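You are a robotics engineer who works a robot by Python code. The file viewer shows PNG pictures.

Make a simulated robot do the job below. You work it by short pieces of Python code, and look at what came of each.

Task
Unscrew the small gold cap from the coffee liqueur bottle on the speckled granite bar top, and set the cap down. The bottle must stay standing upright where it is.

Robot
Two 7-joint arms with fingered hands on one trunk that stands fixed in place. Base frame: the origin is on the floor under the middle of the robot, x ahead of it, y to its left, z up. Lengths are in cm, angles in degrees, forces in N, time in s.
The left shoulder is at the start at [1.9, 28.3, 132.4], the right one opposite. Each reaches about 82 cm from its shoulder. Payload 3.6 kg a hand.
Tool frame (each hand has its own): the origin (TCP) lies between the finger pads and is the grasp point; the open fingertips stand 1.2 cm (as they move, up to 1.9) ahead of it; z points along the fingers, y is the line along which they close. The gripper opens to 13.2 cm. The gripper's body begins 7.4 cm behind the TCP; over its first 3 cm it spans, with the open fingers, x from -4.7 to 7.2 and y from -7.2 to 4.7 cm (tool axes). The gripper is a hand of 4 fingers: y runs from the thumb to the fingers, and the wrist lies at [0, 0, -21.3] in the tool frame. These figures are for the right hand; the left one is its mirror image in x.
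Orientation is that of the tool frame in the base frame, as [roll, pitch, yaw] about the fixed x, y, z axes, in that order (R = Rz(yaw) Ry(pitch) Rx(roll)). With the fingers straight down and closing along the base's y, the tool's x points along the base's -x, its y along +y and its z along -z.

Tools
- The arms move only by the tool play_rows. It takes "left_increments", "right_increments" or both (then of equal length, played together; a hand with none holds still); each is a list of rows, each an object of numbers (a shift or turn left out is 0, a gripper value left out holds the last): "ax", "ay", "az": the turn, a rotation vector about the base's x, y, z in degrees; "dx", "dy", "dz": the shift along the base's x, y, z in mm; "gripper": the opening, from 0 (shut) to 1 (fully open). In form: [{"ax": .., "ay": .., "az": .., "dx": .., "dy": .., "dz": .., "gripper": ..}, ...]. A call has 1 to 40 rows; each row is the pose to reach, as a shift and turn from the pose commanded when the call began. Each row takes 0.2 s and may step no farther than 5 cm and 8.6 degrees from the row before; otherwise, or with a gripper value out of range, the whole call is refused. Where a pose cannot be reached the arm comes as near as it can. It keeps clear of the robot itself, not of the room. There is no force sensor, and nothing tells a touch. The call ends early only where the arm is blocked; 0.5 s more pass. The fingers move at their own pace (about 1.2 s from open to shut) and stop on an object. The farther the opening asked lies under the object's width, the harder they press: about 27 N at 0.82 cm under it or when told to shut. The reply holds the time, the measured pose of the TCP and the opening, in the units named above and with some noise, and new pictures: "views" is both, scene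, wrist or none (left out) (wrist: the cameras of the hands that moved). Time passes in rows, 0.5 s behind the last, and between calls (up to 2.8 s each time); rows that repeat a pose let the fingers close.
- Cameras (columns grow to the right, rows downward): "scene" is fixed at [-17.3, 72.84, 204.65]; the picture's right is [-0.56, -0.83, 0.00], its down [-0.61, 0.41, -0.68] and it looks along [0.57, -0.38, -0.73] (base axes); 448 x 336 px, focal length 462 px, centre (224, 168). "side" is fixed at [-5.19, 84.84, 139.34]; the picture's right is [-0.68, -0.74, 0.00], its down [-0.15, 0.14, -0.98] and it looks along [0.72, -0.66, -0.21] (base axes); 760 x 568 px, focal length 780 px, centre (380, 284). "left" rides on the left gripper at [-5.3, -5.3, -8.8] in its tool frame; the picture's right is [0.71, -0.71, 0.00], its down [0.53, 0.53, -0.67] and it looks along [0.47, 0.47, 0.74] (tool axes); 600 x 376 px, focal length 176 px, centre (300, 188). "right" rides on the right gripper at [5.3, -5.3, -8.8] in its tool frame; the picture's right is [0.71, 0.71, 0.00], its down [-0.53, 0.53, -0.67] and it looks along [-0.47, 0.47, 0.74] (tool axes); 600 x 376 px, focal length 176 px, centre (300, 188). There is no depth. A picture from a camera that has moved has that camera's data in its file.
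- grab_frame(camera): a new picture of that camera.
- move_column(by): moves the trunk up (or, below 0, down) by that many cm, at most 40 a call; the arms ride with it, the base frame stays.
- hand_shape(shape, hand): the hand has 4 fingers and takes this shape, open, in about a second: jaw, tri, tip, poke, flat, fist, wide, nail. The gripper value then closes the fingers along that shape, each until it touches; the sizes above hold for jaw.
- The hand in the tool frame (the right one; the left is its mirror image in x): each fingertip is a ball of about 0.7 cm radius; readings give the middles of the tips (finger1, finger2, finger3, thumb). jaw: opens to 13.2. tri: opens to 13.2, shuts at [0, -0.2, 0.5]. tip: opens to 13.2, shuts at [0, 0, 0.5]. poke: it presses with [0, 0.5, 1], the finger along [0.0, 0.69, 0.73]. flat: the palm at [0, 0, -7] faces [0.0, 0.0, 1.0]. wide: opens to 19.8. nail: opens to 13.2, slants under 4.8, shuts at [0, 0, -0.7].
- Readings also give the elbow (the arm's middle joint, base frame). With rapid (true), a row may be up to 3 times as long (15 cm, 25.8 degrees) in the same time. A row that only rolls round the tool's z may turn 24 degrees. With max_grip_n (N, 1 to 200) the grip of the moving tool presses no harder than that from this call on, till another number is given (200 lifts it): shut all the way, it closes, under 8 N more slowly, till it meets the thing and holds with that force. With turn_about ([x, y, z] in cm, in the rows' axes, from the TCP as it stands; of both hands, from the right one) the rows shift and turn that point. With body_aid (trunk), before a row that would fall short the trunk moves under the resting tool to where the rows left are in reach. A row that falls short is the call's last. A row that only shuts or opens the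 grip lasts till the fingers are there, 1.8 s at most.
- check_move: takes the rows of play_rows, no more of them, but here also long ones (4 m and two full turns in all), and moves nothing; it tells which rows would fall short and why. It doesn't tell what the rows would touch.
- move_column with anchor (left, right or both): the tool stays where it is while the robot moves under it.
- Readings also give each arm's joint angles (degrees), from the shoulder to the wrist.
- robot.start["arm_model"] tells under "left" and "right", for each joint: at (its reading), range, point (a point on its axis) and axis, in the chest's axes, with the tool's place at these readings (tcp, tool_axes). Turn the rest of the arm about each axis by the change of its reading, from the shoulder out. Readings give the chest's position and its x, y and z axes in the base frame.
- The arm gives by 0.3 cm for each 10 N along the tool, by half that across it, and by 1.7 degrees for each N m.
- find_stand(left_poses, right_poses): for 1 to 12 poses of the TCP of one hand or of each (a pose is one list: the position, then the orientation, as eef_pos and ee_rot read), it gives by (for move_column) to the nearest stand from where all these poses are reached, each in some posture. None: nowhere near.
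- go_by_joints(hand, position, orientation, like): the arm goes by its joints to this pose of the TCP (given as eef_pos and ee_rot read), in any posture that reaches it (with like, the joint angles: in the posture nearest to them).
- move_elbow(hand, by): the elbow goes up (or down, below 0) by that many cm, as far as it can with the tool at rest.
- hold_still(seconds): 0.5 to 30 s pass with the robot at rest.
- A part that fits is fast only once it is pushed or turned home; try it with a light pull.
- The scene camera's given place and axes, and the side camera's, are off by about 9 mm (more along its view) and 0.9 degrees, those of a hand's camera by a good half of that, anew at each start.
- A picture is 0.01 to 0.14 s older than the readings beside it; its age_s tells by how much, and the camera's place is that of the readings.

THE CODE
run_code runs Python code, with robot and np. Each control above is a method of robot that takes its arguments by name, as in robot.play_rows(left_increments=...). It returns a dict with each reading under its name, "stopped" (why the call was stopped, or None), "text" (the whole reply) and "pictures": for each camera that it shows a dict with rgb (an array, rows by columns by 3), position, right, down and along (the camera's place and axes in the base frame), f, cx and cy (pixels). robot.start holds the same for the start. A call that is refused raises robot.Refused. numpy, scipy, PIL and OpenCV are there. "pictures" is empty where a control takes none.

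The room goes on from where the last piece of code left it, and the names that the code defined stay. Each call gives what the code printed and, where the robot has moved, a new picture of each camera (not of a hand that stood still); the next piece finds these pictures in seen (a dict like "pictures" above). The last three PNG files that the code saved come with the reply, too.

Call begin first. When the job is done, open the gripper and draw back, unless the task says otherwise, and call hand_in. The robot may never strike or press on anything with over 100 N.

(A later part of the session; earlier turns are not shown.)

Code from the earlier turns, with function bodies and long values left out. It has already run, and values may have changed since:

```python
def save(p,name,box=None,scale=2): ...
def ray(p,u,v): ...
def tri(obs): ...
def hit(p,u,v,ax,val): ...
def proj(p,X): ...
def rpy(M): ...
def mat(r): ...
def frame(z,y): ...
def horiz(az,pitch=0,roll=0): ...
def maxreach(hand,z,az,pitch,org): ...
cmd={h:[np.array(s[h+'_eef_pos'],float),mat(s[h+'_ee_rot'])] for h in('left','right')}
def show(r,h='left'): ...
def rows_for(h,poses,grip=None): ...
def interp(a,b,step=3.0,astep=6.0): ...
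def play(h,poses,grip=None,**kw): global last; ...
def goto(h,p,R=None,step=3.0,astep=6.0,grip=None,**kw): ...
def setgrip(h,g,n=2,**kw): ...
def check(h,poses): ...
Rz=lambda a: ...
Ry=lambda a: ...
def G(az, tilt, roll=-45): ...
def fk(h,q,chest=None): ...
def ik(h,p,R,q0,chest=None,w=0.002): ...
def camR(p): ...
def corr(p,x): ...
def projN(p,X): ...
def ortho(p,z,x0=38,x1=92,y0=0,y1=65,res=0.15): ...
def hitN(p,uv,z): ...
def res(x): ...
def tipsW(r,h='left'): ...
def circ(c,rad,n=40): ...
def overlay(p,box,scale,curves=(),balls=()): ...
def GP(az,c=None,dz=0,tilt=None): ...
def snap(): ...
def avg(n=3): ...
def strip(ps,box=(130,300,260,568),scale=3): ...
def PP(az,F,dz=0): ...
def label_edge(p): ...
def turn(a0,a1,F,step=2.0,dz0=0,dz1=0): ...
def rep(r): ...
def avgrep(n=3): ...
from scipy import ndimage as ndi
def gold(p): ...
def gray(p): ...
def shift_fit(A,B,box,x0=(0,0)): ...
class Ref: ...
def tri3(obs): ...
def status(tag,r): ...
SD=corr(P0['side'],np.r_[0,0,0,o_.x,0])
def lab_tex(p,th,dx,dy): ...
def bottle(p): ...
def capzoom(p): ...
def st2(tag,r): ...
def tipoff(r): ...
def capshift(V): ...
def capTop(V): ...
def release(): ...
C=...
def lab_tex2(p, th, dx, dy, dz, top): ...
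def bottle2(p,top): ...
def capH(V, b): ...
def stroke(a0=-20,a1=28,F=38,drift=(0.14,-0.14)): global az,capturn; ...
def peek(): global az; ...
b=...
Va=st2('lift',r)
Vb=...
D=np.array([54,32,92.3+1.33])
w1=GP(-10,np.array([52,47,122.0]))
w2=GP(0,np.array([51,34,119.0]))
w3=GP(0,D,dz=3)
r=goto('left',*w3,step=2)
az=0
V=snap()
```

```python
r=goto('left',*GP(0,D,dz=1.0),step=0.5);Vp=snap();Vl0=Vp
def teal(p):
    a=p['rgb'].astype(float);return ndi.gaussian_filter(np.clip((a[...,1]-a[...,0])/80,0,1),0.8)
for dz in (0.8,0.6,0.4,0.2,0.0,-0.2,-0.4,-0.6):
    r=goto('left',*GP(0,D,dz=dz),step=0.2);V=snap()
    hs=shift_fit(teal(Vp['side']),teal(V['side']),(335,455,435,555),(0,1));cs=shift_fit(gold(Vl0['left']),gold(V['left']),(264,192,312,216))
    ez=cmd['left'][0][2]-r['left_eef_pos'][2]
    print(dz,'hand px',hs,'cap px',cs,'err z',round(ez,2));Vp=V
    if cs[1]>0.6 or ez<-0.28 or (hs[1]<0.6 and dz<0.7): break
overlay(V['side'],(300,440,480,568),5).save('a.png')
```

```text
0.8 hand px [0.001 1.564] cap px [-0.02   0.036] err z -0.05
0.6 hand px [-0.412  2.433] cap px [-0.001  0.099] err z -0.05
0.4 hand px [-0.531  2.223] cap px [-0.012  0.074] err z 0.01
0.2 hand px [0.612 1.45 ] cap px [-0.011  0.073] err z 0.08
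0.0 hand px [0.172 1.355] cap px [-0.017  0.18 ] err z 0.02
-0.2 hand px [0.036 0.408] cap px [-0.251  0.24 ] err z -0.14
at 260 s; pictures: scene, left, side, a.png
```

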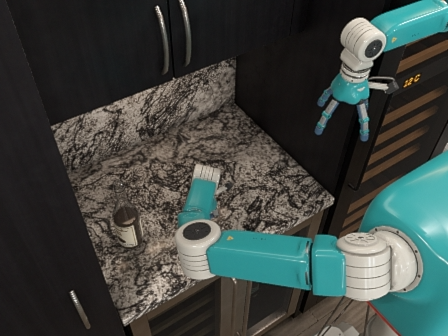

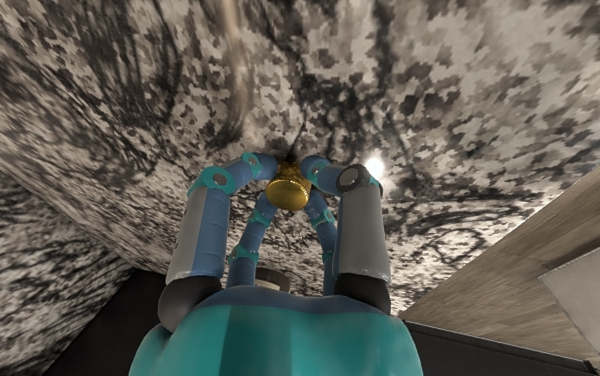

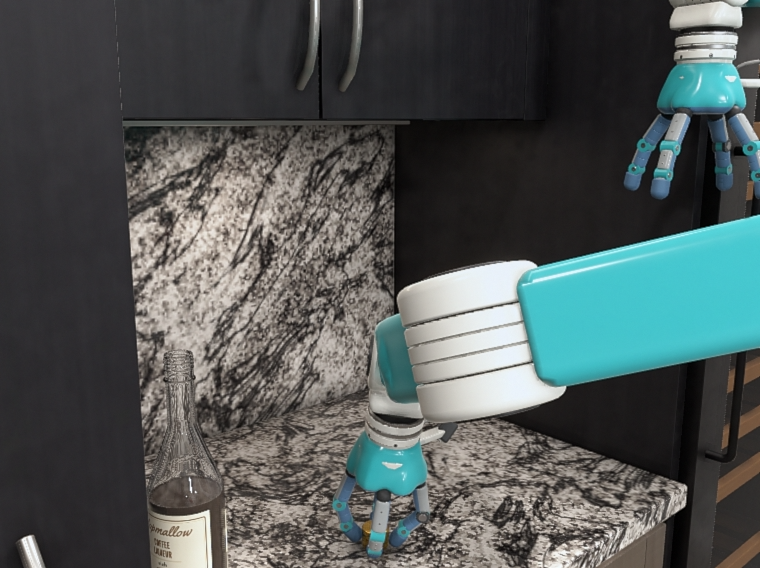

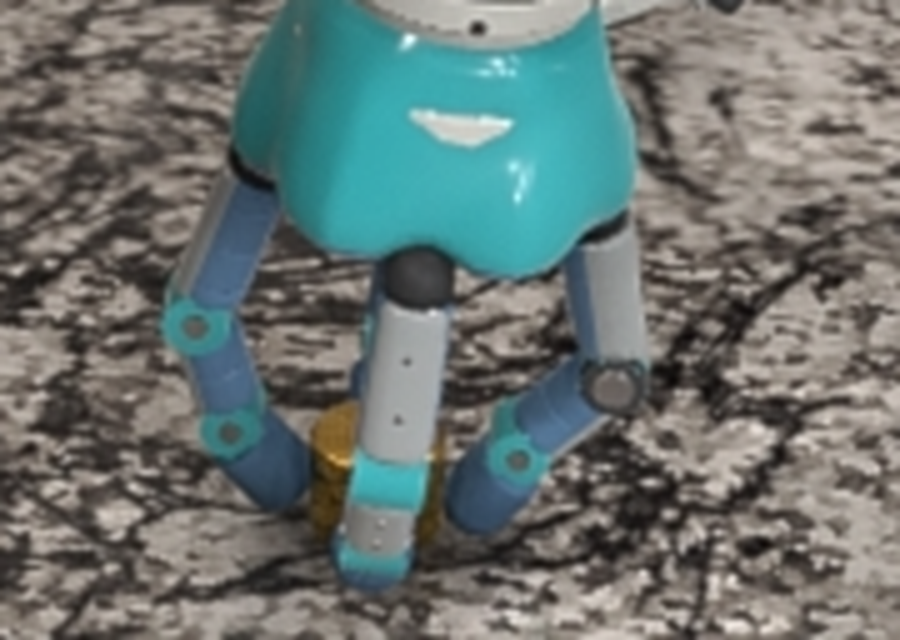

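```python
r=goto('left',*GP(0,D,dz=-0.05),step=0.2)
r=setgrip('left',3.9/13.2,4)
r=goto('left',*GP(0,D,dz=5),step=0.7);Va=snap()
r=goto('left',*GP(0,np.array([50,32,108.])),step=2,grip=1.0,max_grip_n=200)
r=goto('left',*GP(0,np.array([42,31,120.])),step=2.5);show(r)
robot.hold_still(seconds=2)
V=snap();print(bottle(V['side']))
overlay(V['side'],(120,320,440,568),4).save('a.png');overlay(Va['left'],(200,60,400,260),4).save('b.png')
```

```text
t 267.1 stopped None
   eef_pos [41.78, 31.05, 120.53]
   ee_rot [171.5, 8.3, 134.1]
   gripper_width 13.17
   fingertips [[-7.28, 0.04, 0.52], [-0.03, 7.26, 0.45], [7.31, -0.07, 0.55], [-0.04, -7.22, 0.61]]
   joint angles [74.8, 80.6, -59.5, 122.0, -87.7, 87.1, -76.2]
   elbow [20.31, 54.11, 139.26]
   chest [0.22, 0.09, 132.64] cmd [ 41.9   31.   120.49] [171.5   8.5 134.4]
[1.36 0.76 0.02]
at 269 s; pictures: scene, left, side, a.png, b.png
```

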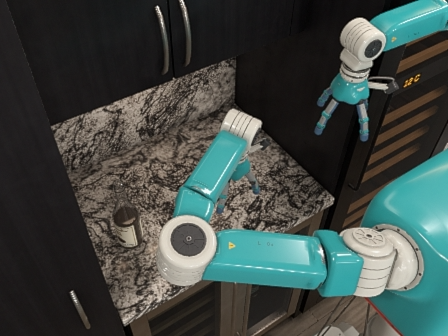

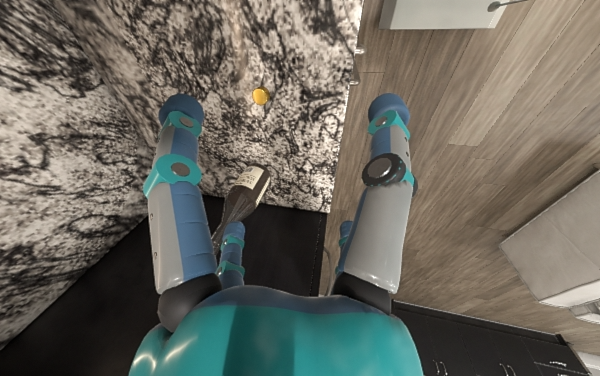

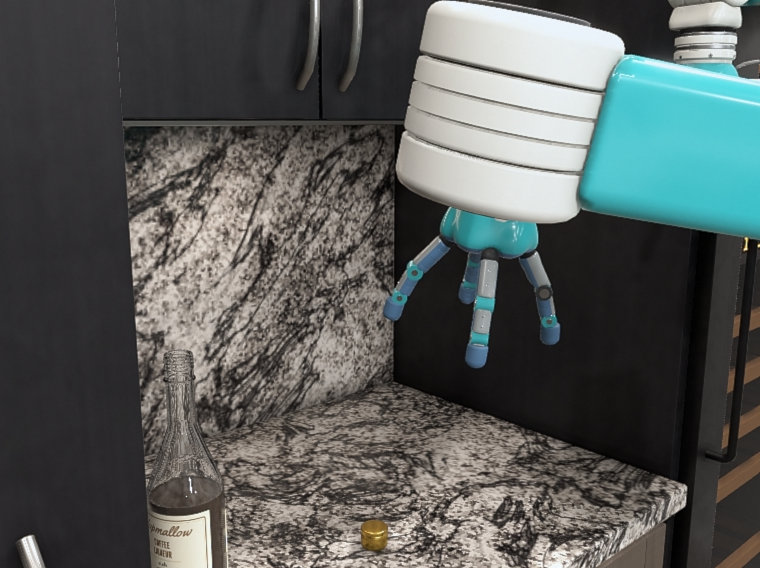

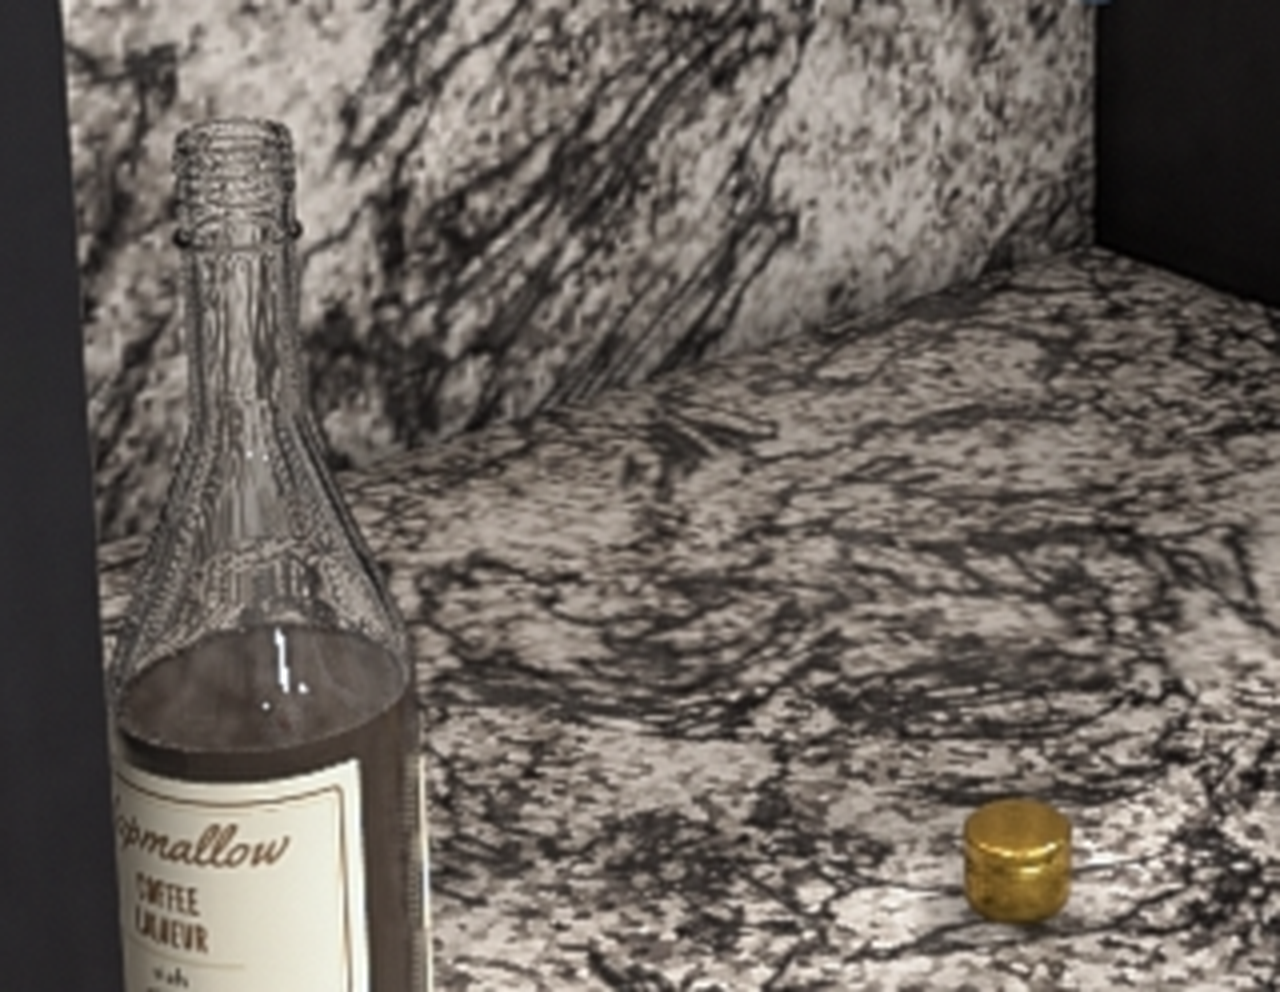

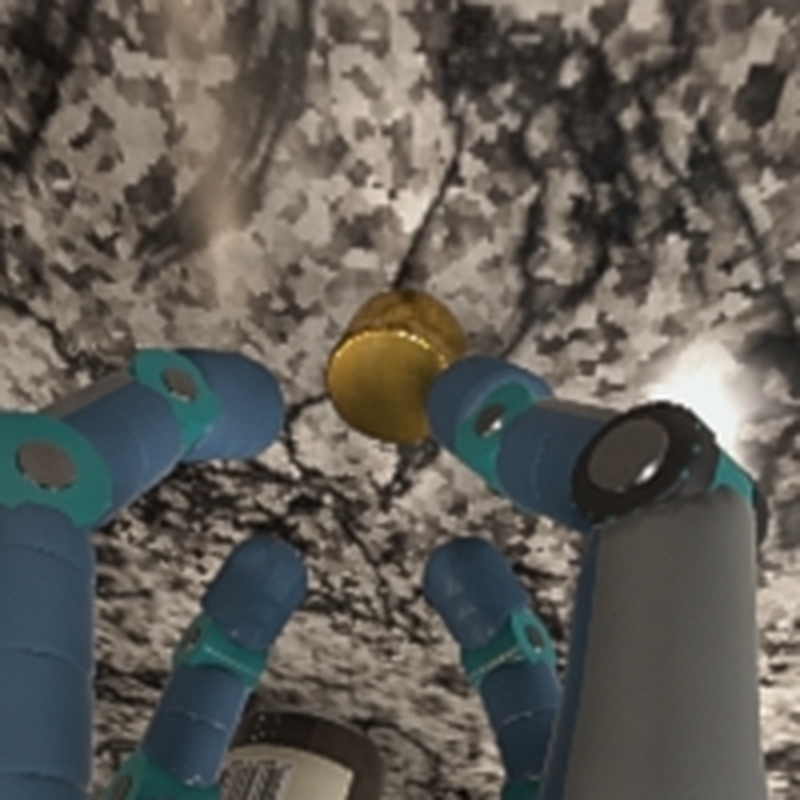

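Request:
hand_in()

```text
Handed in.
```

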